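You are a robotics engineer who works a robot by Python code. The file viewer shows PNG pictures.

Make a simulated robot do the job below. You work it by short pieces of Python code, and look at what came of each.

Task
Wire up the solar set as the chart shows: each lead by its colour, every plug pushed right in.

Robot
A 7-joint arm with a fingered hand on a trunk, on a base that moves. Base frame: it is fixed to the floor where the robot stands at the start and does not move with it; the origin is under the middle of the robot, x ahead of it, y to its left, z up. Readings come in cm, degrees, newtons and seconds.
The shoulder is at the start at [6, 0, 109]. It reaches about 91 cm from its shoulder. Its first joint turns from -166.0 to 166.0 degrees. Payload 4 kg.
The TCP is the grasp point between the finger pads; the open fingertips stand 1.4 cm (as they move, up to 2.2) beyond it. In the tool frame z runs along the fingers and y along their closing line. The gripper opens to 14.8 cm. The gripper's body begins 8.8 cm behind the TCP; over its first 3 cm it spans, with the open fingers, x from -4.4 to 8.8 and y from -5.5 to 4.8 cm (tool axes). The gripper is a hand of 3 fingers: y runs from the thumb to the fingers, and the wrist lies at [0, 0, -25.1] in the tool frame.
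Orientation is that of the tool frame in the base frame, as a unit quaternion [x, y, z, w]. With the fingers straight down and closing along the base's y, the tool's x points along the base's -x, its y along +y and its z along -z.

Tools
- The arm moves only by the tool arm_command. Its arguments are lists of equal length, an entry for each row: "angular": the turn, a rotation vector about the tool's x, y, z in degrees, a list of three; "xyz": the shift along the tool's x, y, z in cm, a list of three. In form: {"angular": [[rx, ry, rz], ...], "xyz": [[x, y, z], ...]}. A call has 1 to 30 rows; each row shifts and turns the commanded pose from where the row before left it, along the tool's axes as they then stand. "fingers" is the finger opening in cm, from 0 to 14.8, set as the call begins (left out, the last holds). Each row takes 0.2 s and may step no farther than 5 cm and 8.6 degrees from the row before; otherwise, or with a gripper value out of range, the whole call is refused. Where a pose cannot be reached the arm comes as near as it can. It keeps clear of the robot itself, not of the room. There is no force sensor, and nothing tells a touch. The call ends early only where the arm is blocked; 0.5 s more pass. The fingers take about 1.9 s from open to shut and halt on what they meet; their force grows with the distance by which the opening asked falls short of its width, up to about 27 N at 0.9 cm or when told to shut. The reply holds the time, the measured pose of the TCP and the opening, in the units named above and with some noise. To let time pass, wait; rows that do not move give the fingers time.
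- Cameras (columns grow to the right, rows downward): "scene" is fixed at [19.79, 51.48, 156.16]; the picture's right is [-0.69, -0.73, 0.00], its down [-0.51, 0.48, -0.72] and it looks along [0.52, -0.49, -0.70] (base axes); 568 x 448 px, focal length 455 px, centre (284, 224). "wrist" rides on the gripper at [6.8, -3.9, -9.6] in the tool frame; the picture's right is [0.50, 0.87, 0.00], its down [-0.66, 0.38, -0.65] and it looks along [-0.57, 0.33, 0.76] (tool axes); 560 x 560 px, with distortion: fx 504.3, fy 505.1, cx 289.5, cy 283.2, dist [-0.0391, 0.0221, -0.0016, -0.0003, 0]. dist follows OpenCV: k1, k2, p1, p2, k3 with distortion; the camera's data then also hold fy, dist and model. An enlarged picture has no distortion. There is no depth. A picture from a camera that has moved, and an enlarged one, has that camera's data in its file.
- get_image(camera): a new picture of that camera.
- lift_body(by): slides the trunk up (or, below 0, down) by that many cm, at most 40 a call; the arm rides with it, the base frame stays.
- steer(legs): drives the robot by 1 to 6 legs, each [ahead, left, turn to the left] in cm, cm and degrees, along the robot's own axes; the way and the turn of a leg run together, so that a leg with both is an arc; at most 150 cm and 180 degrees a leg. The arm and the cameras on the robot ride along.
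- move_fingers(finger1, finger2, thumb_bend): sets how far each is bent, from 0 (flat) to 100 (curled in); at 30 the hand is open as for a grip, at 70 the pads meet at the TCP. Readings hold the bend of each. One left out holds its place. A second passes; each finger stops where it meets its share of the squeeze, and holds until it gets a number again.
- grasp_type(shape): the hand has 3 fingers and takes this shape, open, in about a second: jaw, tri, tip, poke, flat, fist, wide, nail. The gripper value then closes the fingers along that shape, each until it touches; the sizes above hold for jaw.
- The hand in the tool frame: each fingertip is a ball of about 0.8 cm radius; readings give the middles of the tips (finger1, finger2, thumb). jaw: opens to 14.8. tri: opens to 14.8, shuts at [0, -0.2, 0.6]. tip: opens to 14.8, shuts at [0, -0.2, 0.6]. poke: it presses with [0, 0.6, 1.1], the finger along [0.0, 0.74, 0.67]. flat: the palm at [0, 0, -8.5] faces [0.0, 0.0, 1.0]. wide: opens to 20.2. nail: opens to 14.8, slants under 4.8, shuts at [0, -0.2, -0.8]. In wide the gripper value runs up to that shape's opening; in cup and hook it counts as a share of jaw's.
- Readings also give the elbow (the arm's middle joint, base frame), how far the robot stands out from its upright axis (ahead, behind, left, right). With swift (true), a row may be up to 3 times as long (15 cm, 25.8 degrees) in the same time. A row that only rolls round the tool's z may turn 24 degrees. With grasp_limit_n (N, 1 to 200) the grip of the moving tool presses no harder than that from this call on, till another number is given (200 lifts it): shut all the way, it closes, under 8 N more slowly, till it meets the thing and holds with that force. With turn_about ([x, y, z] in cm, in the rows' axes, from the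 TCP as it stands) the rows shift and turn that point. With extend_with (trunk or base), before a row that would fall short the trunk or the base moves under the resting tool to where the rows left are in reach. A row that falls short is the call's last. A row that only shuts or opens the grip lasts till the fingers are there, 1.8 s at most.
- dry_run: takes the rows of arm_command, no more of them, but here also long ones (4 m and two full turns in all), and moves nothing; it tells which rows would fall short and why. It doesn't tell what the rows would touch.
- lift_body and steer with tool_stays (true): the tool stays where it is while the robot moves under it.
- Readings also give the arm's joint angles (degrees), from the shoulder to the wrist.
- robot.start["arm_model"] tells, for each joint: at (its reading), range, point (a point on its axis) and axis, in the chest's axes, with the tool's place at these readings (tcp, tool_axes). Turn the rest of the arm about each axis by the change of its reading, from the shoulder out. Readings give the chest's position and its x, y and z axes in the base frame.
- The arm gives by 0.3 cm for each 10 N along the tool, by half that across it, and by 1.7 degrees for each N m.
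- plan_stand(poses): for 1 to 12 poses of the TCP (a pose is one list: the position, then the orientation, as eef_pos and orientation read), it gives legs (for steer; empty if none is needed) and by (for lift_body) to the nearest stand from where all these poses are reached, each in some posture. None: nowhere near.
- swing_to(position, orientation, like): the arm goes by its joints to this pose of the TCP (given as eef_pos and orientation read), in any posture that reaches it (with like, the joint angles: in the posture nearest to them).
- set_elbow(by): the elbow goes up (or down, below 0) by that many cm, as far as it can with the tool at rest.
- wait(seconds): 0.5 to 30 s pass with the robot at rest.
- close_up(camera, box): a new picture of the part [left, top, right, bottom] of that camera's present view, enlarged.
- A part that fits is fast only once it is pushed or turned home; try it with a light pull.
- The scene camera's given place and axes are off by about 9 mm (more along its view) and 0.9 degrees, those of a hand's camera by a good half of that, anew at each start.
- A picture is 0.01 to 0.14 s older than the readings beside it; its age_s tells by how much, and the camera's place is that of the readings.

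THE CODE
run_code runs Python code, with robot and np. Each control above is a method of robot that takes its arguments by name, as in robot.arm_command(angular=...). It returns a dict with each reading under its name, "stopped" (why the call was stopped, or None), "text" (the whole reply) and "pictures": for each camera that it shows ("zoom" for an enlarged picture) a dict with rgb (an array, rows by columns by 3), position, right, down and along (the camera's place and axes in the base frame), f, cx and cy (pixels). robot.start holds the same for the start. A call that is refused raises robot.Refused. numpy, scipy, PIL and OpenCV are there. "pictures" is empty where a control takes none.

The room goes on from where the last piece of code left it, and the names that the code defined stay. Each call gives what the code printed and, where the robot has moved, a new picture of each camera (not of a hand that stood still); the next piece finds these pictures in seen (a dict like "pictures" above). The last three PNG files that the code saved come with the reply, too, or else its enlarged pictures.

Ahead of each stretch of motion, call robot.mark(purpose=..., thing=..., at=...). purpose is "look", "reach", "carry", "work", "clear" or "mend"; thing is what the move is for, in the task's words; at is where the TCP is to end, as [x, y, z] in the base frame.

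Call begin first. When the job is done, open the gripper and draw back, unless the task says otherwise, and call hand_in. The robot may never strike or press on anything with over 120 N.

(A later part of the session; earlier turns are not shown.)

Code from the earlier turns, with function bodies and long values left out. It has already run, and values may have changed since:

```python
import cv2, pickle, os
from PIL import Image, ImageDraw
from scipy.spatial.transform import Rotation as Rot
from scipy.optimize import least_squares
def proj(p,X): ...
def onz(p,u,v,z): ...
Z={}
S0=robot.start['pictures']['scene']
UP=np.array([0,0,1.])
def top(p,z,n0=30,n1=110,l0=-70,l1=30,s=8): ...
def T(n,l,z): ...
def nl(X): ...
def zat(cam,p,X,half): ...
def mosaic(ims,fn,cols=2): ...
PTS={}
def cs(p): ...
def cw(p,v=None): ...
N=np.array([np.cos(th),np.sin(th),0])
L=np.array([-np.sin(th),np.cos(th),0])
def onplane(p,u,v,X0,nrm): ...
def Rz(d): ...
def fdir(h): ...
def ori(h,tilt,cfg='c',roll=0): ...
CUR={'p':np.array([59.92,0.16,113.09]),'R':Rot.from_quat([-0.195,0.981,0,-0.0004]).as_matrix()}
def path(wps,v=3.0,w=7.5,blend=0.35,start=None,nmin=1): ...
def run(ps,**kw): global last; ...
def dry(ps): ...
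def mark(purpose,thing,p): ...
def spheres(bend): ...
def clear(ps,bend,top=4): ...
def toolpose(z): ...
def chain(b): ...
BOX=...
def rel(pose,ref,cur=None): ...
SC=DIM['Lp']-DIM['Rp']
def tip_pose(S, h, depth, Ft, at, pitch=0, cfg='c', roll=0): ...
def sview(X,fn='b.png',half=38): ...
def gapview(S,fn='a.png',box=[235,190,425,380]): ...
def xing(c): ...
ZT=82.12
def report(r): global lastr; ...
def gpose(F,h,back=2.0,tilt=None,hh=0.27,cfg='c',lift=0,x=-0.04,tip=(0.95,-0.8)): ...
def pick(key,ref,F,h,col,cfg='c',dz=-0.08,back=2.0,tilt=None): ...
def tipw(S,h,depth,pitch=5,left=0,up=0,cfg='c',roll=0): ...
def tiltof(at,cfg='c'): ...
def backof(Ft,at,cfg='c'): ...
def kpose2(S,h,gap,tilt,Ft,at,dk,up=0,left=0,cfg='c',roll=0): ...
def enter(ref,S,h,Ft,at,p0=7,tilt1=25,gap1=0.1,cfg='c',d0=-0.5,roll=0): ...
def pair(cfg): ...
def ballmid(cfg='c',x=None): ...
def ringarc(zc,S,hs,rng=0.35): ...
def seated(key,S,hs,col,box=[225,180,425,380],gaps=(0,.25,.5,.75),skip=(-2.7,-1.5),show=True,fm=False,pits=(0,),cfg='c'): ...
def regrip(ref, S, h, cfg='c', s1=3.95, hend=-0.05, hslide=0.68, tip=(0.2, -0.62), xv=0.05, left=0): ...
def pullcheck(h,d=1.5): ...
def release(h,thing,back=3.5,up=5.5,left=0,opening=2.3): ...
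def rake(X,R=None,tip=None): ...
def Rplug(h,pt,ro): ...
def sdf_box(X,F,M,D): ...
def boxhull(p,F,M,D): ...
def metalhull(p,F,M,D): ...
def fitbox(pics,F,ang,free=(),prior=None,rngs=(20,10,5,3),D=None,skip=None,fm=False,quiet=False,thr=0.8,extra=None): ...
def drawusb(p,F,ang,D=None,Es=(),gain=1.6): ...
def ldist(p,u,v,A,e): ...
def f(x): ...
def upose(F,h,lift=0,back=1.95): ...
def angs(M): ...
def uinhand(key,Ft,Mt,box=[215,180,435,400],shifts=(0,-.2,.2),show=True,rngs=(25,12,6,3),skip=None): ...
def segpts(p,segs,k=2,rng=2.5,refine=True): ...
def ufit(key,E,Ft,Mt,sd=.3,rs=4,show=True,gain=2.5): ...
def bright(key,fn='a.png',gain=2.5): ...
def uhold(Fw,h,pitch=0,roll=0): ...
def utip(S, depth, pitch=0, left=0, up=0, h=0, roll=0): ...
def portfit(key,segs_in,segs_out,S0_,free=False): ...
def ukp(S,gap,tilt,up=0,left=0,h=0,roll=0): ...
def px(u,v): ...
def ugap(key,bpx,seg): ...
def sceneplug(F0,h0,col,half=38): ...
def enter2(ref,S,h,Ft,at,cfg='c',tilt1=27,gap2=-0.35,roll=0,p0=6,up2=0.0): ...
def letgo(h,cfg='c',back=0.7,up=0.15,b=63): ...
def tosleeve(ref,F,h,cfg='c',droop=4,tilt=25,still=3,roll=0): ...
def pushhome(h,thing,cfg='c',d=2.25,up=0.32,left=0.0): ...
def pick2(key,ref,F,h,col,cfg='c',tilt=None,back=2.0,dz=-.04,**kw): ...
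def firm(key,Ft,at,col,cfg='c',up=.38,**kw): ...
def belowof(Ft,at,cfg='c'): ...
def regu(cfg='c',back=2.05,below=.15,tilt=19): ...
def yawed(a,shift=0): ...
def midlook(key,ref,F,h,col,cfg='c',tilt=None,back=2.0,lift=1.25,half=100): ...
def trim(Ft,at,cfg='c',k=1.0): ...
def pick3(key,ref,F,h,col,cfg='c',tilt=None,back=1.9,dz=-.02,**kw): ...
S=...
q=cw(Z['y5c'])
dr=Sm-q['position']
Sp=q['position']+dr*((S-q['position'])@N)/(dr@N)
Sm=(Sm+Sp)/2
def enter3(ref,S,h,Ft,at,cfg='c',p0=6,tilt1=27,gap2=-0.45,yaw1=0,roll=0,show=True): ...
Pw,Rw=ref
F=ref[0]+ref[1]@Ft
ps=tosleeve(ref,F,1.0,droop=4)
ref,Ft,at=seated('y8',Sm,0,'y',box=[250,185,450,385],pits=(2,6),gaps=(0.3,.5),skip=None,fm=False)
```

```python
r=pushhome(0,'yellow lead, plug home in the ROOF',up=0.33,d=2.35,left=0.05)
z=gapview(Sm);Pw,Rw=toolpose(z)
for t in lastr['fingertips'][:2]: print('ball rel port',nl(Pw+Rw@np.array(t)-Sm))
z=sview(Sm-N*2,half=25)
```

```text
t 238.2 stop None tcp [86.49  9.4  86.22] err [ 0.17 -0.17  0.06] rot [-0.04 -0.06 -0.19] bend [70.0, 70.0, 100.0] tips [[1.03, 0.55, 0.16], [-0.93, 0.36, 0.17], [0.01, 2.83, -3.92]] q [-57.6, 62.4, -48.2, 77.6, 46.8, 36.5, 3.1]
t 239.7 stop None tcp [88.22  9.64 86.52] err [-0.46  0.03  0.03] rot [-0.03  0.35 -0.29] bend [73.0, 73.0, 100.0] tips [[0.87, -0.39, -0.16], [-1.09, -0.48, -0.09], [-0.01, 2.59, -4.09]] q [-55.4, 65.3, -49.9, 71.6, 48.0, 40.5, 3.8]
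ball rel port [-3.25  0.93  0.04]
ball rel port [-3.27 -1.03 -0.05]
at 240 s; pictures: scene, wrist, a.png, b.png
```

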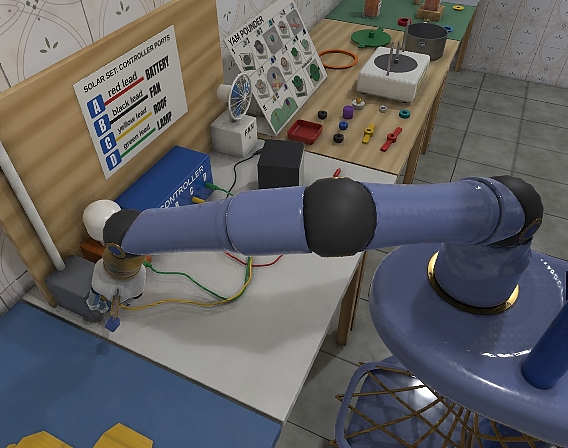

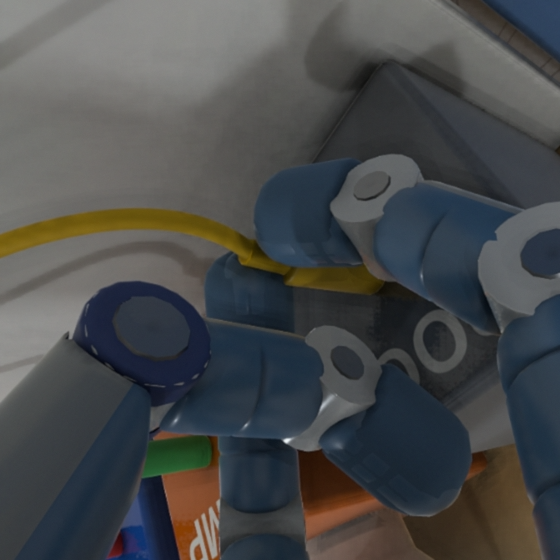

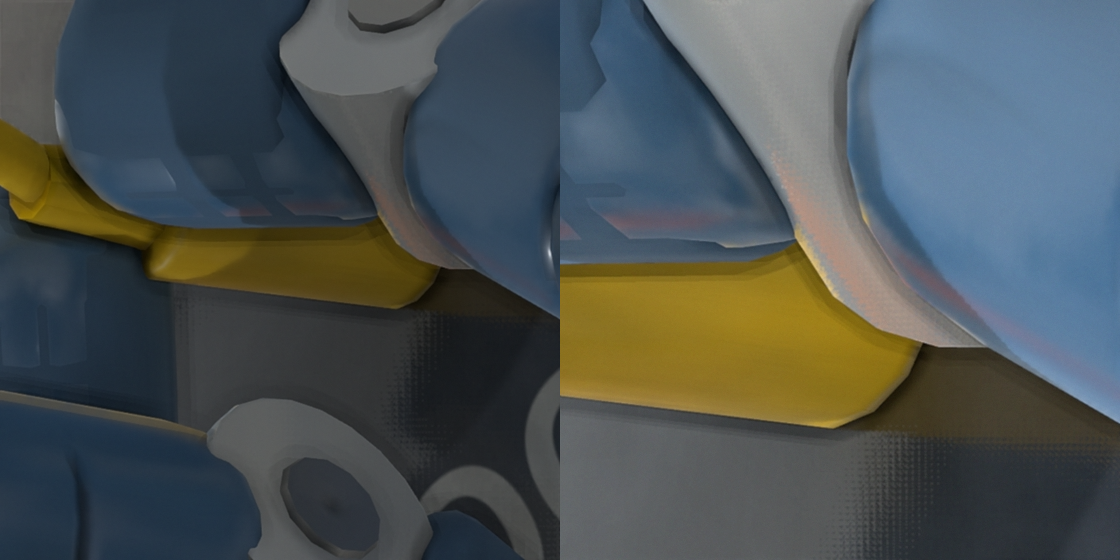

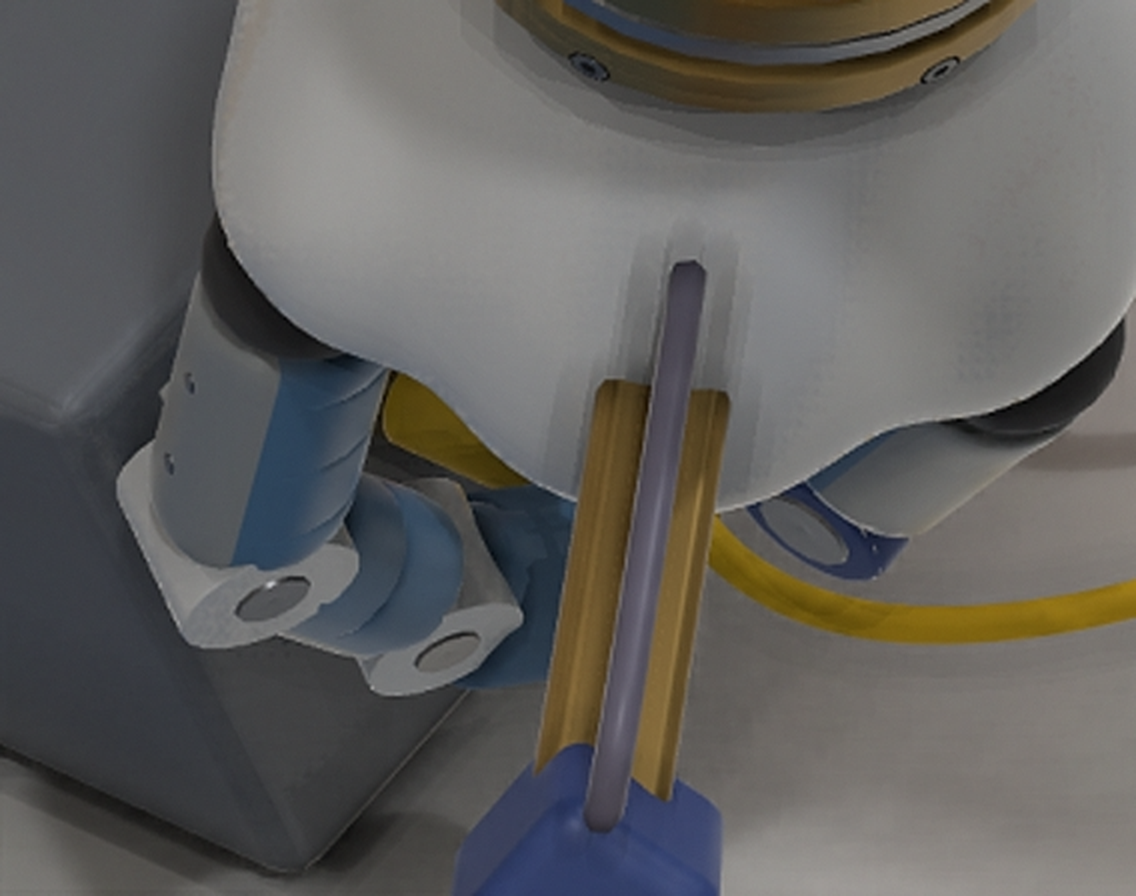

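```python
mark('work','yellow lead, light pull on the roof plug',CUR['p']-N*2.0)
r=pullcheck(0,2.0)
z=gapview(Sm,box=[255,190,455,390]);Pw,Rw=toolpose(z)
for t in lastr['fingertips'][:2]: print('ball rel port',nl(Pw+Rw@np.array(t)-Sm))
z=zat('scene',cs(S0),T(82,-44,85),62);Image.fromarray(z['rgb']).resize((1136,896),Image.LANCZOS).save('b.png')
top(cs(z),82.4,n0=58,n1=102,l0=-68,l1=-20,s=20).save('c.png')
```

```text
t 240.8 stop None tcp [87.14  9.48 86.56] err [ 0.47 -0.14  0.07] rot [ 0.09 -0.11 -0.07] bend [70.0, 71.0, 100.0] tips [[0.98, 0.43, 0.37], [-0.87, 0.42, 0.23], [0.01, 2.76, -4.08]] q [-57.5, 63.1, -49.4, 76.5, 48.1, 37.6, 2.6]
ball rel port [-3.49  0.85 -0.25]
ball rel port [-3.53 -1.   -0.13]
at 241 s; pictures: scene, wrist, a.png, b.png, c.png
```

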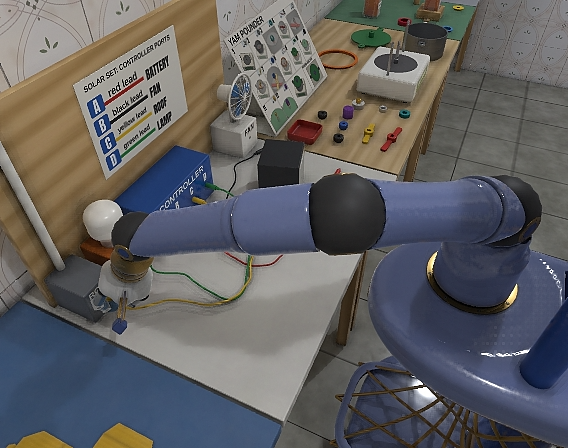

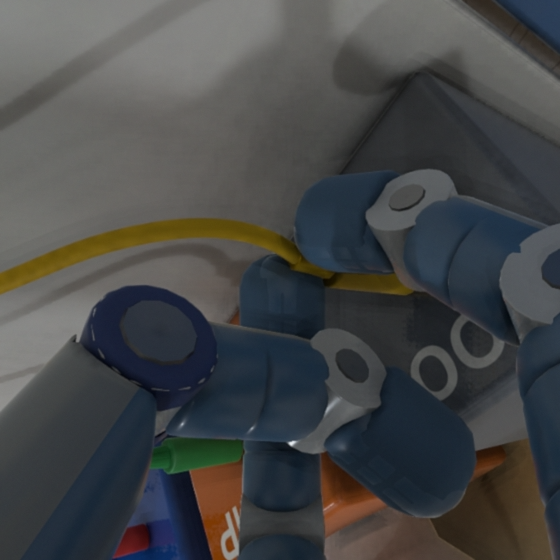

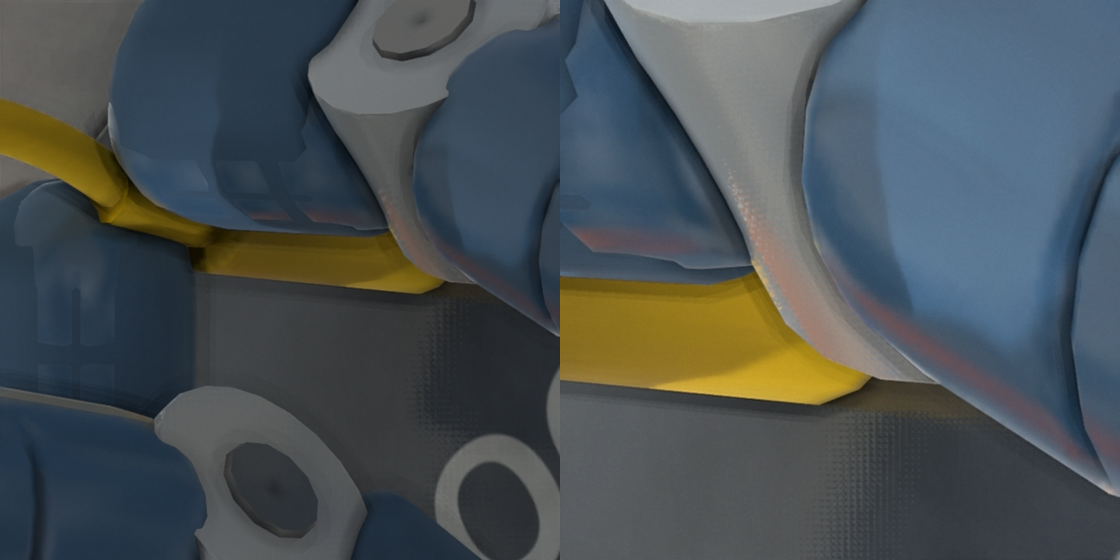

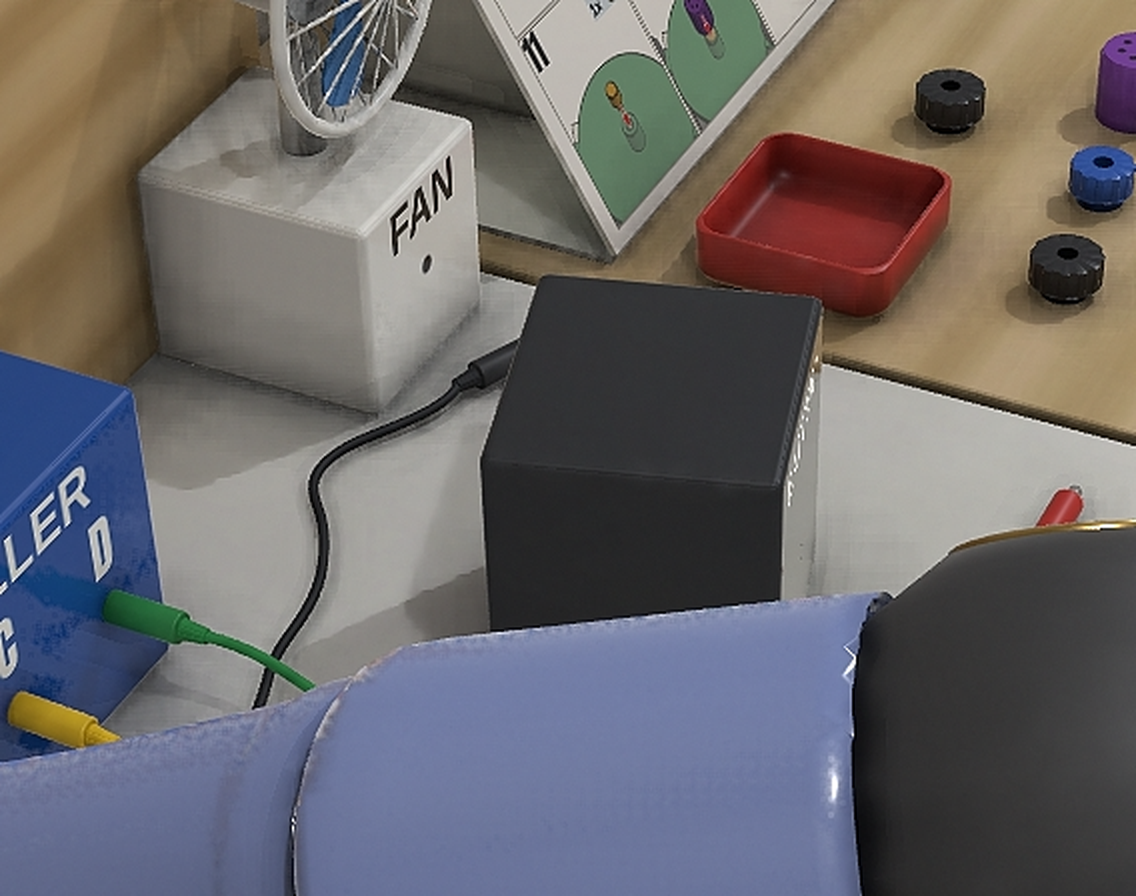

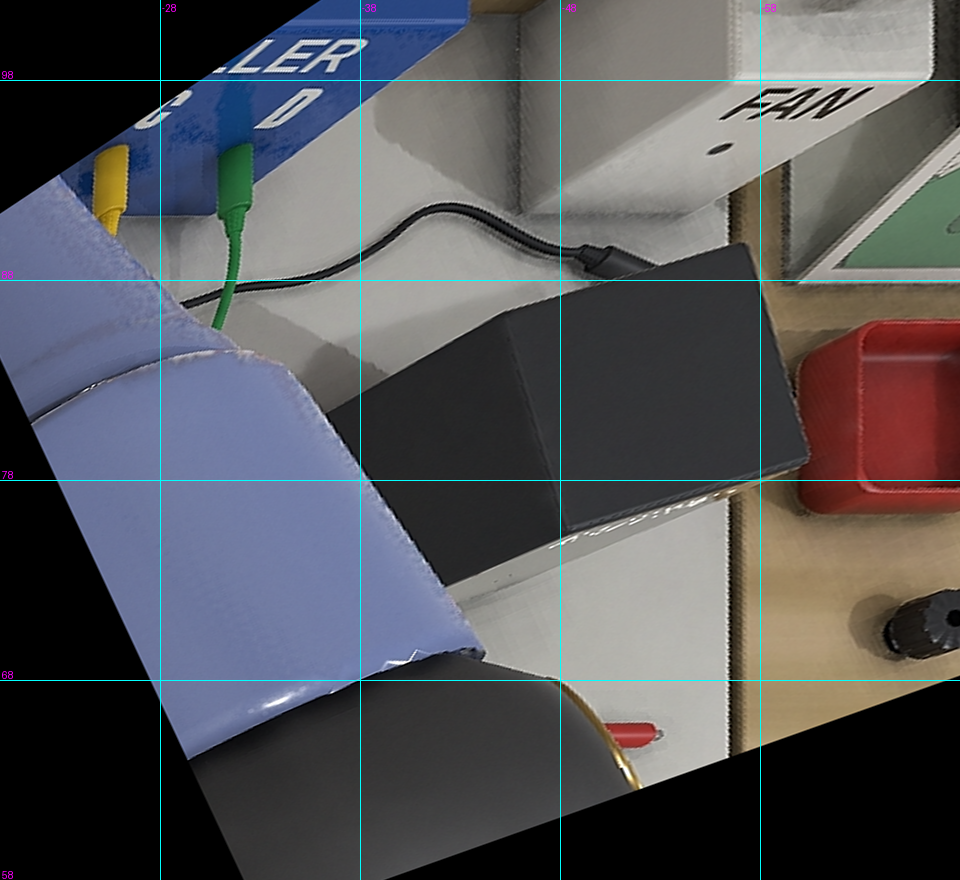

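```python
print([ (j['range']) for j in robot.start['arm_model']['joints']] if isinstance(robot.start['arm_model'],dict) and 'joints' in robot.start['arm_model'] else robot.start['arm_model'])
for b in (30,40,50,62,'n',100): print(b,np.round(chain(b),2).tolist())
def clr(ps,bend,skip=('table',)):
    S=spheres(bend);best=(99,None)
    for p,R in ps:
        X=nl(p+S[:,:3]@R.T)
        for n,(c,a,hf,h) in BOX.items():
            q=(X[:,:2]-c)@Rz(a)[:2,:2];d=np.c_[np.abs(q)-hf,X[:,2]-ZT-h];dd=np.linalg.norm(np.maximum(d,0),axis=1)+np.minimum(d.max(1),0)-S[:,3];k=dd.argmin()
            if dd[k]<best[0]: best=(dd[k],n[:3]+'/'+['f1','f2','th','pa','cam'][int(S[k,4])])
    return best
hs=list(range(-180,-29,15))
for tilt in (21,14):
  for l in (-49.5,-51,-52.5):
    print('tilt',tilt,'pinch l',l,'   heading',hs)
    for n in (86,85,84,82,80,78,76):
        row=[]
        for h_ in hs:
            Fp=T(n,l,82.68)+fdir(h_)*2;row.append(clr([gpose(Fp,h_,tilt=tilt,lift=x) for x in(0,3.4)],['n','n',100])[0])
        print('  n',n,' '.join('%5.1f'%v for v in row))
```

```text
{'at': [-33.37, -4.75, -34.9, 108.38, -2.82, 75.52, -90.74], 'range': [[-164.0, 164.0], [-84.0, 118.0], [-147.0, 147.0], [2.0, 147.0], [-164.0, 164.0], [-115.0, 115.0], [-172.0, 172.0]], 'point': [[6.0, -0.01, -16.17], [6.0, -0.01, 0.02], [5.3, -0.47, 10.08], [7.31, -1.64, 33.81], [18.24, -1.96, 34.76], [39.53, -2.24, 29.26], [39.53, -2.24, 22.26]], 'axis': [[0.0, 0.0001, -1.0], [-0.5501, 0.8351, 0.0], [-0.0692, -0.0456, 0.9966], [0.0251, 0.9986, 0.0474], [0.9682, -0.0124, -0.2498], [0.0128, 0.9999, -0.0001], [0.0002, -0.0001, -1.0]], 'slides': [False, False, False, False, False, False, False], 'tcp': [39.54, -2.24, 4.2], 'tool_axes': [[-1.0, 0.0, -0.0002], [0.0, 1.0, -0.0001], [0.0002, -0.0001, -1.0]]}
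30 [[3.95, -9.35], [7.6, -6.0], [8.4, -2.3], [8.2, 0.6]]
40 [[3.95, -9.35], [6.92, -5.58], [7.08, -2.07], [6.36, 0.6]]
50 [[3.95, -9.35], [6.23, -5.17], [5.77, -1.83], [4.52, 0.6]]
62 [[3.95, -9.35], [5.38, -4.7], [4.16, -1.56], [2.3, 0.6]]
n [[3.95, -9.35], [5.6, -4.8], [4.0, -1.7], [1.3, -0.75]]
100 [[3.95, -9.35], [3.0, -4.4], [0.0, -3.2], [-2.8, -4.1]]
tilt 21 pinch l -49.5    heading [-180, -165, -150, -135, -120, -105, -90, -75, -60, -45, -30]
  n 86  -6.0  -6.0  -5.1  -4.9  -3.4  -0.9  -0.8  -1.0  -1.2  -1.5  -0.8
  n 85  -6.0  -5.8  -5.9  -5.9  -3.4  -0.9  -0.8  -1.3  -2.0  -1.7  -1.2
  n 84  -5.1  -4.8  -4.9  -5.1  -3.4  -0.9  -1.4  -2.2  -2.4  -2.0  -2.2
  n 82  -3.2  -3.1  -3.2  -3.2  -2.6  -1.6  -2.1  -2.5  -2.5  -2.4  -4.1
  n 80  -1.9  -1.6  -1.4  -1.6  -1.6  -2.1  -2.5  -2.7  -2.6  -3.5  -5.7
  n 78  -0.2  -0.3  -0.5  -1.6  -2.1  -2.7  -3.1  -3.3  -3.2  -5.1  -5.7
  n 76  -0.8  -0.9  -1.1  -2.1  -2.7  -3.2  -3.6  -3.6  -4.4  -5.7  -3.9
tilt 21 pinch l -51    heading [-180, -165, -150, -135, -120, -105, -90, -75, -60, -45, -30]
  n 86  -6.0  -6.0  -6.0  -4.9  -4.9  -2.4  -0.8  -0.7  -0.4  -0.0  -0.7
  n 85  -6.0  -5.8  -5.0  -5.9  -4.9  -2.4  -0.2  -0.6  -0.7  -0.3  -1.6
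  n 84  -5.1  -4.8  -4.5  -5.1  -4.6  -2.4  -0.5  -1.1  -1.0  -0.6  -2.6
  n 82  -3.2  -3.1  -3.0  -3.2  -3.1  -1.4  -1.5  -1.7  -1.6  -1.7  -4.5
  n 80  -2.2  -1.6  -1.4  -1.6  -1.1  -1.5  -2.1  -2.3  -2.1  -3.6  -5.3
  n 78  -0.5   0.1   0.6  -0.3  -1.4  -2.1  -2.5  -2.5  -2.9  -5.5  -5.4
  n 76   0.7   0.6   0.4  -0.9  -1.9  -2.4  -2.5  -2.5  -4.8  -5.7  -3.5
tilt 21 pinch l -52.5    heading [-180, -165, -150, -135, -120, -105, -90, -75, -60, -45, -30]
  n 86  -6.0  -6.0  -6.0  -4.9  -5.4  -3.9  -1.7  -0.7  -0.3   0.4  -1.1
  n 85  -6.0  -5.8  -5.0  -5.8  -5.6  -3.9  -1.7   0.3   0.7   0.8  -2.0
  n 84  -5.1  -4.8  -4.0  -5.1  -4.6  -3.4  -1.5   0.3   0.4  -0.2  -2.7
  n 82  -3.7  -3.1  -2.9  -3.2  -3.1  -1.9  -0.1  -0.3  -0.1  -2.1  -3.3
  n 80  -2.5  -1.6  -1.2  -1.6  -1.1  -0.1  -0.6  -0.8  -1.4  -3.5  -3.8
  n 78  -0.5  -1.4   0.6   0.4   0.1  -0.6  -1.2  -1.4  -3.1  -4.1  -4.4
  n 76   1.1   0.0   1.4   0.6  -0.5  -1.2  -1.7  -2.0  -3.7  -4.7  -3.1
tilt 14 pinch l -49.5    heading [-180, -165, -150, -135, -120, -105, -90, -75, -60, -45, -30]
  n 86  -4.7  -4.5  -5.5  -5.5  -4.2  -1.7  -0.8  -0.8  -0.5  -0.4   0.1
  n 85  -3.7  -3.5  -5.1  -5.5  -4.2  -1.7  -0.4  -0.9  -0.9  -0.7  -0.6
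  n 84  -2.7  -3.1  -4.1  -4.5  -4.2  -1.7  -0.8  -1.1  -1.2  -1.0  -1.6
  n 82  -0.7  -1.4  -2.3  -2.5  -2.3  -1.2  -1.4  -1.5  -1.5  -1.4  -3.5
  n 80  -0.7   0.2  -0.6  -1.0  -1.2  -1.4  -1.7  -1.8  -1.7  -2.8  -4.8
  n 78  -0.4  -0.3  -0.2  -1.0  -1.5  -1.9  -2.2  -2.4  -2.7  -4.7  -4.8
  n 76  -0.9  -0.9  -0.7  -1.4  -2.0  -2.5  -2.8  -2.9  -4.2  -4.8  -4.6
tilt 14 pinch l -51    heading [-180, -165, -150, -135, -120, -105, -90, -75, -60, -45, -30]
  n 86  -4.7  -4.5  -4.0  -5.5  -5.7  -3.2  -1.1  -0.8  -0.5   0.1  -0.0
  n 85  -3.7  -3.5  -4.0  -5.5  -5.2  -3.2  -1.1   0.2   0.5   0.8  -1.0
  n 84  -2.7  -2.5  -4.0  -4.5  -4.2  -3.2  -1.0   0.0   0.2   0.5  -2.0
  n 82  -2.2  -1.0  -2.3  -2.5  -2.3  -1.6  -0.3  -0.5  -0.4  -1.3  -3.9
  n 80  -1.6  -0.1  -0.6  -1.0  -0.7  -0.5  -0.9  -1.1  -0.9  -3.2  -4.6
  n 78   0.4   0.0   1.2   0.3  -0.5  -1.0  -1.4  -1.5  -2.7  -4.7  -4.8
  n 76   0.5   0.6   0.7  -0.2  -1.0  -1.4  -1.5  -2.5  -4.2  -4.8  -4.1
tilt 14 pinch l -52.5    heading [-180, -165, -150, -135, -120, -105, -90, -75, -60, -45, -30]
  n 86  -4.7  -4.5  -3.9  -5.2  -5.8  -4.7  -2.6  -0.8  -0.5   0.1  -0.4
  n 85  -3.7  -3.5  -2.9  -5.2  -5.2  -4.2  -2.5  -0.1   0.5   1.1  -1.4
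  n 84  -3.7  -2.5  -2.5  -4.5  -4.2  -3.2  -1.5   0.8   1.5   0.3  -2.1
  n 82  -3.6  -1.6  -2.1  -2.5  -2.3  -1.7   0.1   0.9   0.9  -1.7  -2.6
  n 80  -1.6  -1.6  -0.3  -1.0  -0.7   0.3   0.5   0.4  -1.1  -2.8  -3.2
  n 78   0.4  -1.1   0.8   1.0   0.9   0.4  -0.0  -0.3  -2.2  -3.3  -3.7
  n 76   1.2   0.8   1.2   1.2   0.4  -0.2  -0.6  -1.1  -2.8  -3.9  -3.7
at 241 s; pictures: none, as the robot has not moved
```

```python
BOX['tray']=((81,-64.7),0,(4.8,4.6),3.0)
def clrv(P,R,bend):
    S=spheres(bend);X=nl(P[:,None]+(S[:,:3]@R.T)[None]);best=np.full(len(P),99.)
    for n,(c,a,hf,h) in BOX.items():
        q=(X[...,:2]-c)@Rz(a)[:2,:2];d=np.concatenate([np.abs(q)-hf,X[...,2:]-ZT-h],-1);dd=np.linalg.norm(np.maximum(d,0),axis=-1)+np.minimum(d.max(-1),0)-S[:,3]
        best=np.minimum(best,dd.min(1))
    return best
nn=np.arange(96,71,-1.);ll=np.arange(-32,-56,-1.);G=np.array([T(n,l,82.68) for n in nn for l in ll])
tiles=[]
for cfg,bend in(('c',['n','n',100]),('d',[100,'n','n'])):
    for h_ in (-150,-135,-120,-105,-90,-75,-60,-45,-30,-15):
        P0,R=gpose(fdir(h_)*2,h_,tilt=19,cfg=cfg);v=np.minimum(clrv(G+P0,R,bend),clrv(G+P0+UP*3.4,R,bend)).reshape(len(nn),len(ll))
        im=np.zeros(v.shape+(3,),np.uint8);im[v<0]=(90,0,0);im[v>=0]=(200,120,0);im[v>=0.8]=(220,220,0);im[v>=1.5]=(0,200,0)
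        im=cv2.resize(im,None,fx=11,fy=11,interpolation=cv2.INTER_NEAREST)
        def xy(n,l): return (int((-32-l+.5)*11),int((96-n+.5)*11))
        for nm in('fan','bat'):
            c,a,hf,_=BOX[nm];cv2.polylines(im,[np.array([xy(*(np.array(c)+Rz(a)[:2,:2]@(np.array(s)*hf))) for s in((1,1),(1,-1),(-1,-1),(-1,1))])],True,(255,255,255),1)
        cv2.circle(im,xy(88.7,-50.2),3,(0,255,255),-1);cv2.putText(im,'%s %d'%(cfg,h_),(3,268),0,.6,(255,255,255),2);im[:, -1]=255;im[-1]=255;tiles.append(im)
mosaic(tiles,'a.png',5)
```

```text
at 241 s; pictures: a.png
```

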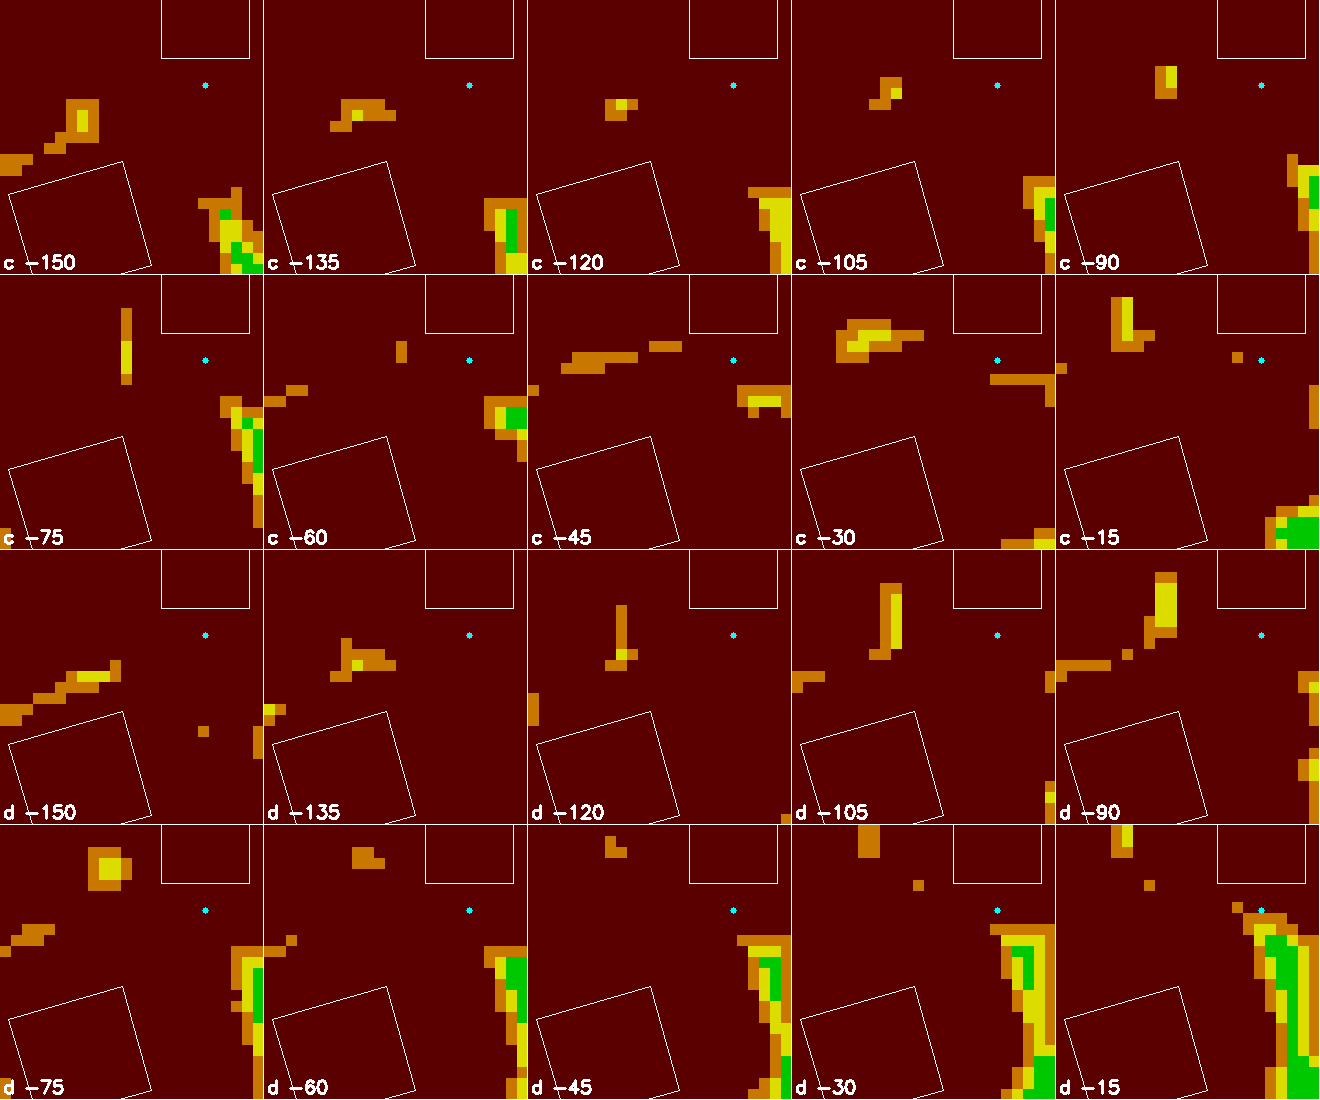

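```python
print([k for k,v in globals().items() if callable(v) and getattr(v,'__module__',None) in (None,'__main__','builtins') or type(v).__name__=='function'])
print(lastr['text'])
```

```text
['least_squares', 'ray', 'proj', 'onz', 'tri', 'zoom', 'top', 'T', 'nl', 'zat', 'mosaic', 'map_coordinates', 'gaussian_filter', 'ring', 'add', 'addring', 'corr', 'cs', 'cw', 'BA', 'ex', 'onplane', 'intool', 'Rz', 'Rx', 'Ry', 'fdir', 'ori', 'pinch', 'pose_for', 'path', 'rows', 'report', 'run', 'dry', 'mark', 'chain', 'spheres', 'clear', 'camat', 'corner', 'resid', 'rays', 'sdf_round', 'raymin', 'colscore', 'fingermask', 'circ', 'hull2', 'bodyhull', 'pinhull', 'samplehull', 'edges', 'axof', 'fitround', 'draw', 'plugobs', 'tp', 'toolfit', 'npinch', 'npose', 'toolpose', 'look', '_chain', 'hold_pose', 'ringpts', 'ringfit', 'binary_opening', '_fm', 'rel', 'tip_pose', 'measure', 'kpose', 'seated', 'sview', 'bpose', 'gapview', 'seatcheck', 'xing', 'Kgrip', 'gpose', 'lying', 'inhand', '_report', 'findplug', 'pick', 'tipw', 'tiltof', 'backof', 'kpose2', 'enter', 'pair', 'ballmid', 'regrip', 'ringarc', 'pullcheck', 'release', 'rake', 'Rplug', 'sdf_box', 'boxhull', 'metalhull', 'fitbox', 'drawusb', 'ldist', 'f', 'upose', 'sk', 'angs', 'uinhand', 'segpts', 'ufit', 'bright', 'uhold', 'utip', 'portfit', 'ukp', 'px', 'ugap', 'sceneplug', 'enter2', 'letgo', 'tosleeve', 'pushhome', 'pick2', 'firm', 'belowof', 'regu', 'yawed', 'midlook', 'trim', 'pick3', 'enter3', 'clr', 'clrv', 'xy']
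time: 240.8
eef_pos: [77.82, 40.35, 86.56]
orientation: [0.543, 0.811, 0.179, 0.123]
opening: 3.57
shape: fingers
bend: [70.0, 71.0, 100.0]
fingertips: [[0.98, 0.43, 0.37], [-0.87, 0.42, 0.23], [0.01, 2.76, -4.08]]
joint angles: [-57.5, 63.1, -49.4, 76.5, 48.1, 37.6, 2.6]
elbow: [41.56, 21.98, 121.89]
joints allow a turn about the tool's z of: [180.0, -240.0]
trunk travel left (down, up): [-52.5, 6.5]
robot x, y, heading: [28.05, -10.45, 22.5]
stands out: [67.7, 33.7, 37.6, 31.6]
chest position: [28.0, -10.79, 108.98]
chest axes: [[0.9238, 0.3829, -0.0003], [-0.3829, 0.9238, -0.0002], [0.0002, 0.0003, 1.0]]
at 241 s; pictures: none, as the robot has not moved
```

```python
AM=robot.start['arm_model'];AAT=np.array(AM['at']);APT=np.array(AM['point']);AAX=np.array(AM['axis']);ARG=np.array(AM['range'])
def fkc(q):
    R=np.eye(3);t=np.zeros(3);pts=[]
    for a,p_,d in zip(AAX,APT,np.radians(np.array(q)-AAT)):
        pts.append(R@p_+t);Q=Rot.from_rotvec(a/np.linalg.norm(a)*d).as_matrix();t=R@(p_-Q@p_)+t;R=R@Q
    return R@np.array(AM['tcp'])+t,R@np.array(AM['tool_axes']).T,np.array(pts)
def chest(r=None):
    r=r or lastr;return np.array(r['chest_position']),np.array(r['chest_axes']).T
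print([k for k in lastr if k!='pictures'])
```

```text
['stopped', 'text', 'time', 'eef_pos', 'orientation', 'opening', 'shape', 'bend', 'fingertips', 'joint angles', 'elbow', "joints allow a turn about the tool's z of", 'trunk travel left (down, up)', 'robot x, y, heading', 'stands out', 'chest position', 'chest axes']
at 241 s; pictures: none, as the robot has not moved
```

```python
def chest(r=None):
    r=r or lastr;return np.array(r['chest position']),np.array(r['chest axes']).T
cp,cR=chest();q0=np.array(lastr['joint angles']);P,R,_=fkc(q0);print(cp+cR@P,lastr['eef_pos'],np.degrees(Rot.from_matrix((cR@R).T@CUR['R']).magnitude()))
def ik(pose,q0,j3=None,cp=None,cR=None):
    if cp is None: cp,cR=chest()
    Pd,Rd=cR.T@(pose[0]-cp),cR.T@pose[1]
    def f(q):
        P,R,_=fkc(q);return np.r_[P-Pd,np.degrees(Rot.from_matrix(Rd.T@R).as_rotvec())*.3,(q-q0)*.0005,[] if j3 is None else [(q[2]-j3)*.1]]
    s=least_squares(f,q0+1e-3);return s.x,np.abs(s.fun[:6]).max()
tests={'fan c':(T(87,-50.5,86.3),ori(0,25,'c')),'fan d':(T(87,-50.5,86.3),ori(0,25,'d')),'bat c':(PTS['bat']-fdir(16)*3.5,ori(16,25,'c')),'bat d':(PTS['bat']-fdir(16)*3.5,ori(16,25,'d')),
 'red d':gpose(T(65.2,-52.7,82.68),-90,cfg='d'),'barrel d -45':gpose(T(85.5,-54,82.68),-45,cfg='d')}
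for k,ps_ in tests.items():
    for j3 in(-50,-25,0,25,50):
        q,e=ik(ps_,np.array([20,50,j3,95,20,30,-60-(100 if ' d' in k else 0)]),j3);print(k,np.round(q),round(e,2),'elbow z',round((cp+cR@fkc(q)[2][3])[2]))
```

```text
[77.71 40.13 86.66] [77.82, 40.35, 86.56] 0.2776546889373918
fan c [  7.  65. -50.  74.  78.  54. -75.] 0.0 elbow z 121
fan c [ 19.  56. -25.  74.  54.  41. -67.] 0.0 elbow z 125
fan c [ 34.  54.  -0.  74.  25.  33. -51.] 0.0 elbow z 126
fan c [ 48.  56.  25.  74. -12.  32. -27.] 0.0 elbow z 125
fan c [ 61.  65.  50.  74. -48.  39.  -6.] 0.0 elbow z 121
fan d [   7.   65.  -50.   74.   78.   54. -195.] 0.0 elbow z 121
fan d [  19.   56.  -25.   74.   54.   41. -187.] 0.0 elbow z 125
fan d [  34.   54.    0.   74.   25.   33. -171.] 0.0 elbow z 126
fan d [  48.   56.   25.   74.  -12.   32. -147.] 0.0 elbow z 125
fan d [  61.   65.   50.   74.  -48.   39. -126.] 0.0 elbow z 121
bat c [  -1.   41.  -50.  123.   85.   50. -124.] 0.0 elbow z 133
bat c [  19.   32.  -25.  123.   74.   34. -120.] 0.0 elbow z 136
bat c [  41.   29.    0.  123.   60.   24. -110.] 0.0 elbow z 137
bat c [ 62.  32.  25. 123.  31.  15. -86.] 0.0 elbow z 136
bat c [ 179. -137.   50.  123.  164.  139.  -72.] 0.0 elbow z 86
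bat d [  -1.   41.  -50.  123.   85.   50. -244.] 0.0 elbow z 133
bat d [  19.   32.  -25.  123.   74.   34. -240.] 0.0 elbow z 136
bat d [  41.   29.    0.  123.   60.   24. -230.] 0.0 elbow z 136
bat d [  62.   32.   25.  123.   31.   15. -206.] 0.0 elbow z 136
bat d [  82.   41.   50.  123.  -35.   16. -146.] 0.0 elbow z 133
red d [ -8.  54. -50. 112.  51.  25. -99.] 0.0 elbow z 127
red d [ 11.  43. -25. 112.  -6.  17. -51.] 0.0 elbow z 131
red d [ 31.  40.  -0. 112. -49.  24. -15.] 0.0 elbow z 132
red d [  51.   43.   25.  112.  110.  -37. -181.] 0.0 elbow z 131
red d [ 70.  54.  50. 112. -86.  55.   4.] 0.0 elbow z 127
barrel d -45 [   0.   67.  -50.   79.   63.   39. -140.] 0.0 elbow z 120
barrel d -45 [  14.   58.  -25.   79.   29.   28. -121.] 0.0 elbow z 124
barrel d -45 [ 29.  55.  -0.  79. -14.  26. -91.] 0.0 elbow z 125
barrel d -45 [ 44.  58.  25.  79. -50.  34. -68.] 0.0 elbow z 124
barrel d -45 [ 58.  67.  50.  79. -77.  48. -57.] 0.0 elbow z 120
at 241 s; pictures: none, as the robot has not moved
```

```python
z=zat('scene',cs(S0),T(93,-50.3,93),50);p=cs(z)
def lines(p,Ps,im=None):
    im=p['rgb'].copy() if im is None else im
    for P in Ps: cv2.polylines(im,[np.round(proj(p,np.array(P))*8).astype(np.int32)],False,(255,0,255),1,cv2.LINE_AA,3)
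    return im
def boxlines(nm):
    c,a,hf,h=BOX[nm];C=[np.array(c)+Rz(a)[:2,:2]@(np.array(s)*hf) for s in((1,1),(1,-1),(-1,-1),(-1,1),(1,1))]
    return [[T(*c_,ZT) for c_ in C],[T(*c_,ZT+h) for c_ in C]]+[[T(*c_,ZT),T(*c_,ZT+h)] for c_ in C]
print(nl(onplane(cs(S0),239.5,97,T(0,-50.4,0),L)))
im=lines(p,boxlines('fan')+boxlines('bat'))
Image.fromarray(im).resize((1136,896),Image.LANCZOS).save('a.png')
z2=zat('scene',cs(S0),T(89,-49,82.7),38);Image.fromarray(np.clip(z2['rgb']*1.3,0,255).astype(np.uint8)).resize((1136,896),Image.LANCZOS).save('b.png');Z['bs']=z2
```

```text
[ 93.6  -50.4   98.45]
at 241 s; pictures: a.png, b.png
```

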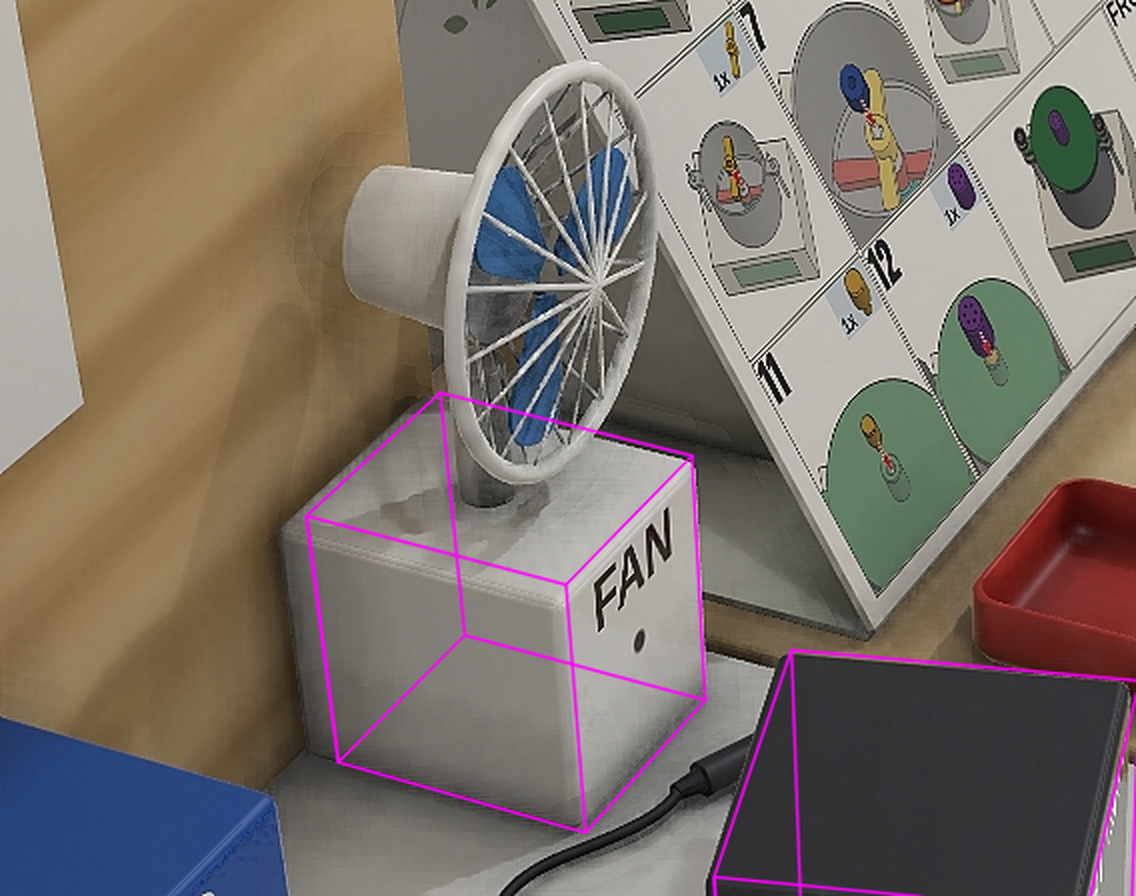

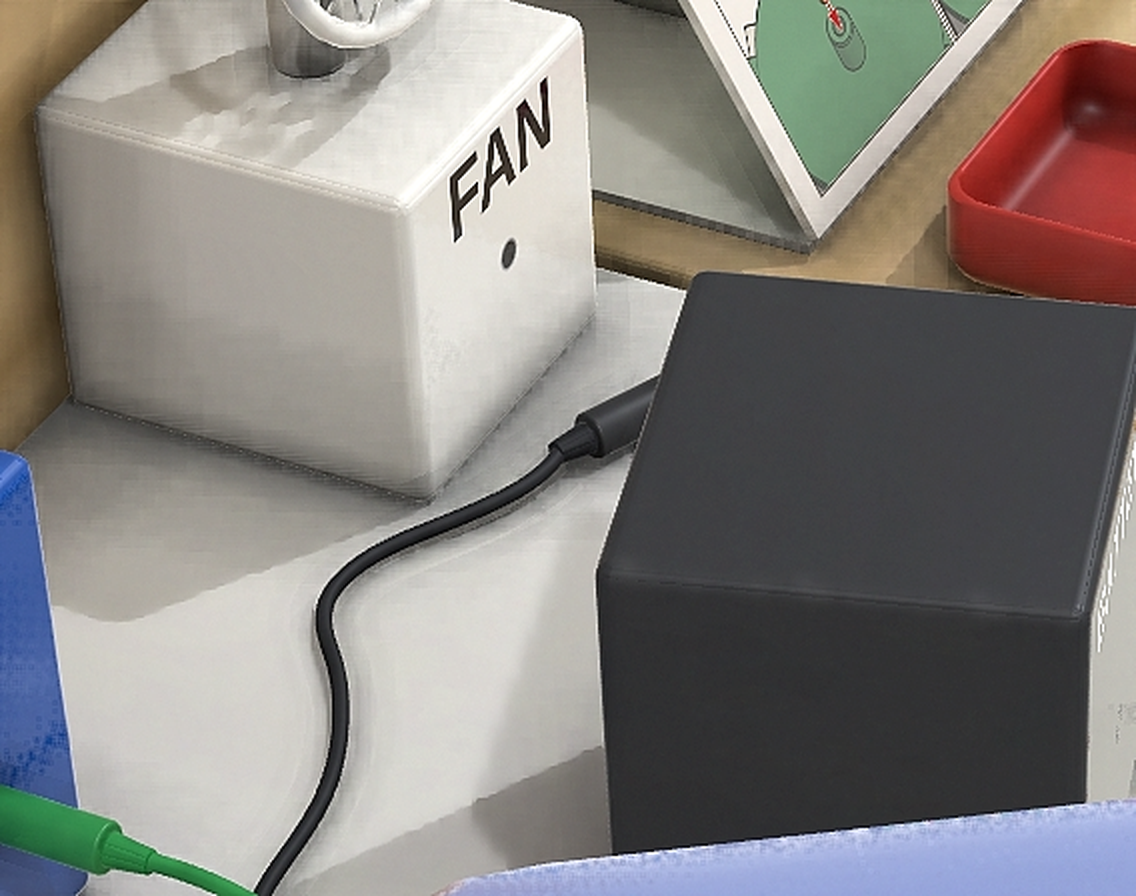

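```python
p=cs(Z['bs']);pr=onz(p,*px(594,436),82.67);pa=onz(p,*px(650,402),82.67);pb=onz(p,*px(557,451),82.67)
hb=np.degrees(np.arctan2((pa-pr)@L,(pa-pr)@N));print(nl(pr),nl(pb),hb,'width',np.linalg.norm(onplane(p,*px(600,404),pr,p['along'])-onplane(p,*px(622,447),pr,p['along'])))
print('fan corner',nl(onz(p,*px(428,498),ZT)),nl(onz(p,*px(595,317),ZT)))
BOX['fanhead']=((96.2,-50.4),0,(3.7,5.6),22)
```

```text
[ 88.76 -49.59  82.67] [ 89.27 -48.68  82.67] -107.4469563727397 width 1.1550537532027558
fan corner [ 91.54 -46.37  82.12] [ 91.47 -54.76  82.12]
at 241 s; pictures: none, as the robot has not moved
```

```python
_ch2=chain
def chain(b):
    if isinstance(b,(int,float)) and b==0: return np.array([[3.95,-9.35],[3.95,-4.9],[3.95,-1.3],[3.95,1.5]])
    return _ch2(b)
BOX['fan']=((96.0,-50.55),0,(4.6,4.25),8.8)
def leanR(h,lean,toward=180): return Rot.from_rotvec(np.cross(UP,fdir(toward))*np.radians(lean)).as_matrix()@ori(h,0)
RK=leanR(-60,10);print(nl(-RK[:,2]))
TIPF=np.array([3.42,1.98,1.5])
def rk(n,l,z,R=None): R=RK if R is None else R;return (T(n,l,z)-R@TIPF,R)
BF=[0,'n','n']
for w in[(90.15,-48.6,87.5),(90.15,-48.6,83.1),(88,-50,83.1),(86,-51.5,83.1),(84,-53,83.1)]: print(w,nl(rk(*w)[0]),end=' ');clear([rk(*w)],BF,4)
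p0,R0=CUR['p'],CUR['R'];pe=p0-N*3.5+UP*5.5-L*.5
hovk=rk(89.3,-48.6,87.5)
wps=[(T(81,-5,97),ori(-15,17)),(T(82,-32,99),leanR(-50,12)),rk(88,-48.6,97.5),hovk]
ps2=path(wps,v=4.2,w=8,start=(pe,R0));clear(ps2,BF,5);clear(ps2[:8],[30,'n','n'],3)
dry([(pe,R0)]+ps2+[rk(90.15,-48.6,83.1),rk(84,-53,83.1)])
```

```text
[-0.17  0.    0.98]
(90.15, -48.6, 87.5) [ 86.   -48.6   88.29] [('bat', (0.21, 'th')), ('fan', (0.35, 'f1')), ('fanhead', (1.45, 'f1')), ('table', (4.48, 'f1'))]
(90.15, -48.6, 83.1) [ 86.   -48.6   83.89] [('table', (0.08, 'f1')), ('bat', (0.21, 'th')), ('fan', (0.35, 'f1')), ('fanhead', (1.45, 'f1'))]
(88, -50, 83.1) [ 83.85 -50.    83.89] [('table', (0.08, 'f1')), ('bat', (0.93, 'th')), ('fan', (2.5, 'f1')), ('fanhead', (3.6, 'f1'))]
(86, -51.5, 83.1) [ 81.85 -51.5   83.89] [('table', (0.08, 'f1')), ('bat', (1.16, 'cam')), ('tray', (3.59, 'f2')), ('fan', (4.5, 'f1'))]
(84, -53, 83.1) [ 79.85 -53.    83.89] [('table', (0.08, 'f1')), ('bat', (1.4, 'cam')), ('tray', (2.23, 'f2')), ('easel', (5.27, 'f1'))]
[('bat', (-0.09, 'th')), ('fan', (1.2, 'f1')), ('fanhead', (2.3, 'f1')), ('table', (4.48, 'f1')), ('roof', (4.92, 'f1'))]
[('bulb', (3.88, 'f1')), ('roof', (4.39, 'f1')), ('ctrl', (5.17, 'f1'))]
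22 rows every row is in reach
fingertips at the last pose, as now bent (base frame): [[94.8, -20.1, 83.8], [93.5, -21.5, 83.6], [95.2, -22.6, 88.2]]
at 241 s; pictures: scene, wrist
```

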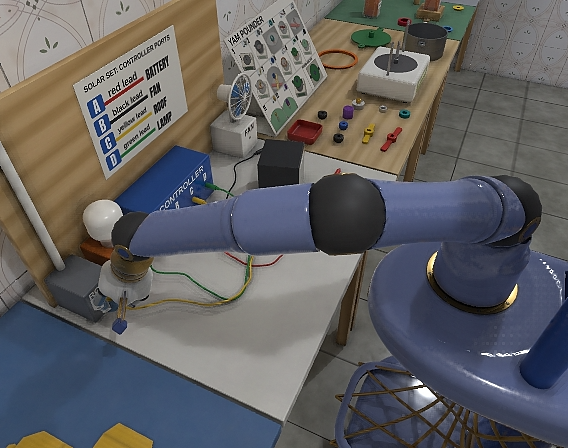

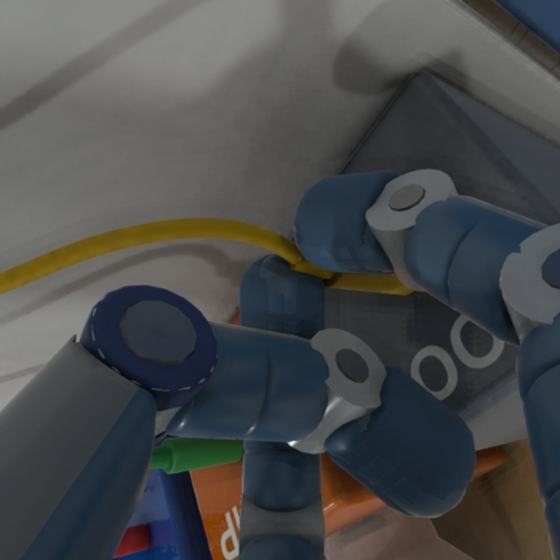

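```python
BF=[0,'n',100];res=[]
BOXf=dict(BOX)
def clr2(ps,bend):
    S=spheres(bend);best=(99,None)
    for p,R in ps:
        X=nl(p+S[:,:3]@R.T)
        for n,(c,a,hf,h) in BOX.items():
            q=(X[:,:2]-c)@Rz(a)[:2,:2];d=np.c_[np.abs(q)-hf,X[:,2]-ZT-h];dd=np.linalg.norm(np.maximum(d,0),axis=1)+np.minimum(d.max(1),0)-S[:,3]
            if n=='fan': dd=np.where(S[:,4]==0,dd+1.3,dd)
            k=dd.argmin()
            if dd[k]<best[0]: best=(dd[k],n[:4]+'/'+['f1','f2','th','pa','cam'][int(S[k,4])])
    return best
for h_ in(-75,-60,-50,-40):
  for ln in(5,8,12):
    for tw in(180,-150,-120):
        R=leanR(h_,ln,tw);res.append((clr2([rk(*w,R) for w in[(90.15,-48.6,87.5),(90.15,-48.6,83.1),(88,-50,83.1),(86,-51.5,83.1),(84,-52.5,83.1)]],BF),h_,ln,tw))
for x in sorted(res,key=lambda x:-x[0][0])[:10]: print(x)
```

```text
((np.float64(1.4526771174562978), 'fanh/f1'), -50, 5, -150)
((np.float64(1.452676199358032), 'fanh/f1'), -50, 8, -150)
((np.float64(1.4519277213729478), 'fanh/f1'), -60, 12, -120)
((np.float64(1.451907029530383), 'fanh/f1'), -60, 12, -150)
((np.float64(1.4518996818871355), 'fanh/f1'), -60, 8, -150)
((np.float64(1.4518960890590418), 'fanh/f1'), -60, 5, -150)
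((np.float64(1.446751238310409), 'fanh/f1'), -60, 8, -120)
((np.float64(1.4290366658402158), 'tray/f2'), -50, 8, -120)
((np.float64(1.3747002520446725), 'fanh/f1'), -50, 5, -120)
((np.float64(1.3739177321123006), 'fanh/f1'), -60, 5, -120)
at 241 s; pictures: none, as the robot has not moved
```

```python
RK=leanR(-58,9,-150)
p0,R0=CUR['p'],CUR['R'];pe=p0-N*3.5+UP*5.5-L*.5
hovk=rk(89.6,-48.8,87.3)
wps=[(T(81,-5,97),ori(-15,17)),(T(83,-32,99),leanR(-50,11,-160)),rk(88.8,-48.8,97.5),hovk]
ps2=path(wps,v=4.2,w=8,start=(pe,R0));clear(ps2,BF,5)
r=release(0,'yellow lead, roof plug',back=3.5,up=5.5,left=-.5)
mark('reach','black lead, round plug under the fan',rk(90.15,-48.6,83.1)[0])
r=robot.move_fingers(finger1=0,thumb_bend=100);report(r)
```

```text
[('fan', (0.9, 'f1')), ('fanhead', (2.0, 'f1')), ('bat', (3.21, 'th')), ('easel', (3.9, 'palm')), ('table', (4.28, 'f1'))]
t 242.6 stop None tcp [83.21  8.96 92.1 ] err [ 0.04 -0.15  0.11] rot [ 0.11 -0.09 -0.16] bend [69.0, 69.0, 58.0] tips [[1.72, 0.98, -0.77], [-1.68, 0.92, -0.79], [0.03, -1.93, -0.78]] q [-64.1, 53.9, -52.8, 86.1, 44.3, 38.5, 2.8]
t 243.8 stop None tcp [83.21  8.99 92.06] err [ 0.04 -0.13  0.07] rot [-0.11  0.03 -0.21] bend [53.0, 69.0, 90.0] tips [[3.59, 2.05, -0.1], [-1.68, 0.92, -0.79], [-0.03, 0.97, -2.1]] q [-64.1, 54.0, -52.8, 86.0, 44.3, 38.5, 2.9]
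at 244 s; pictures: scene, wrist
```

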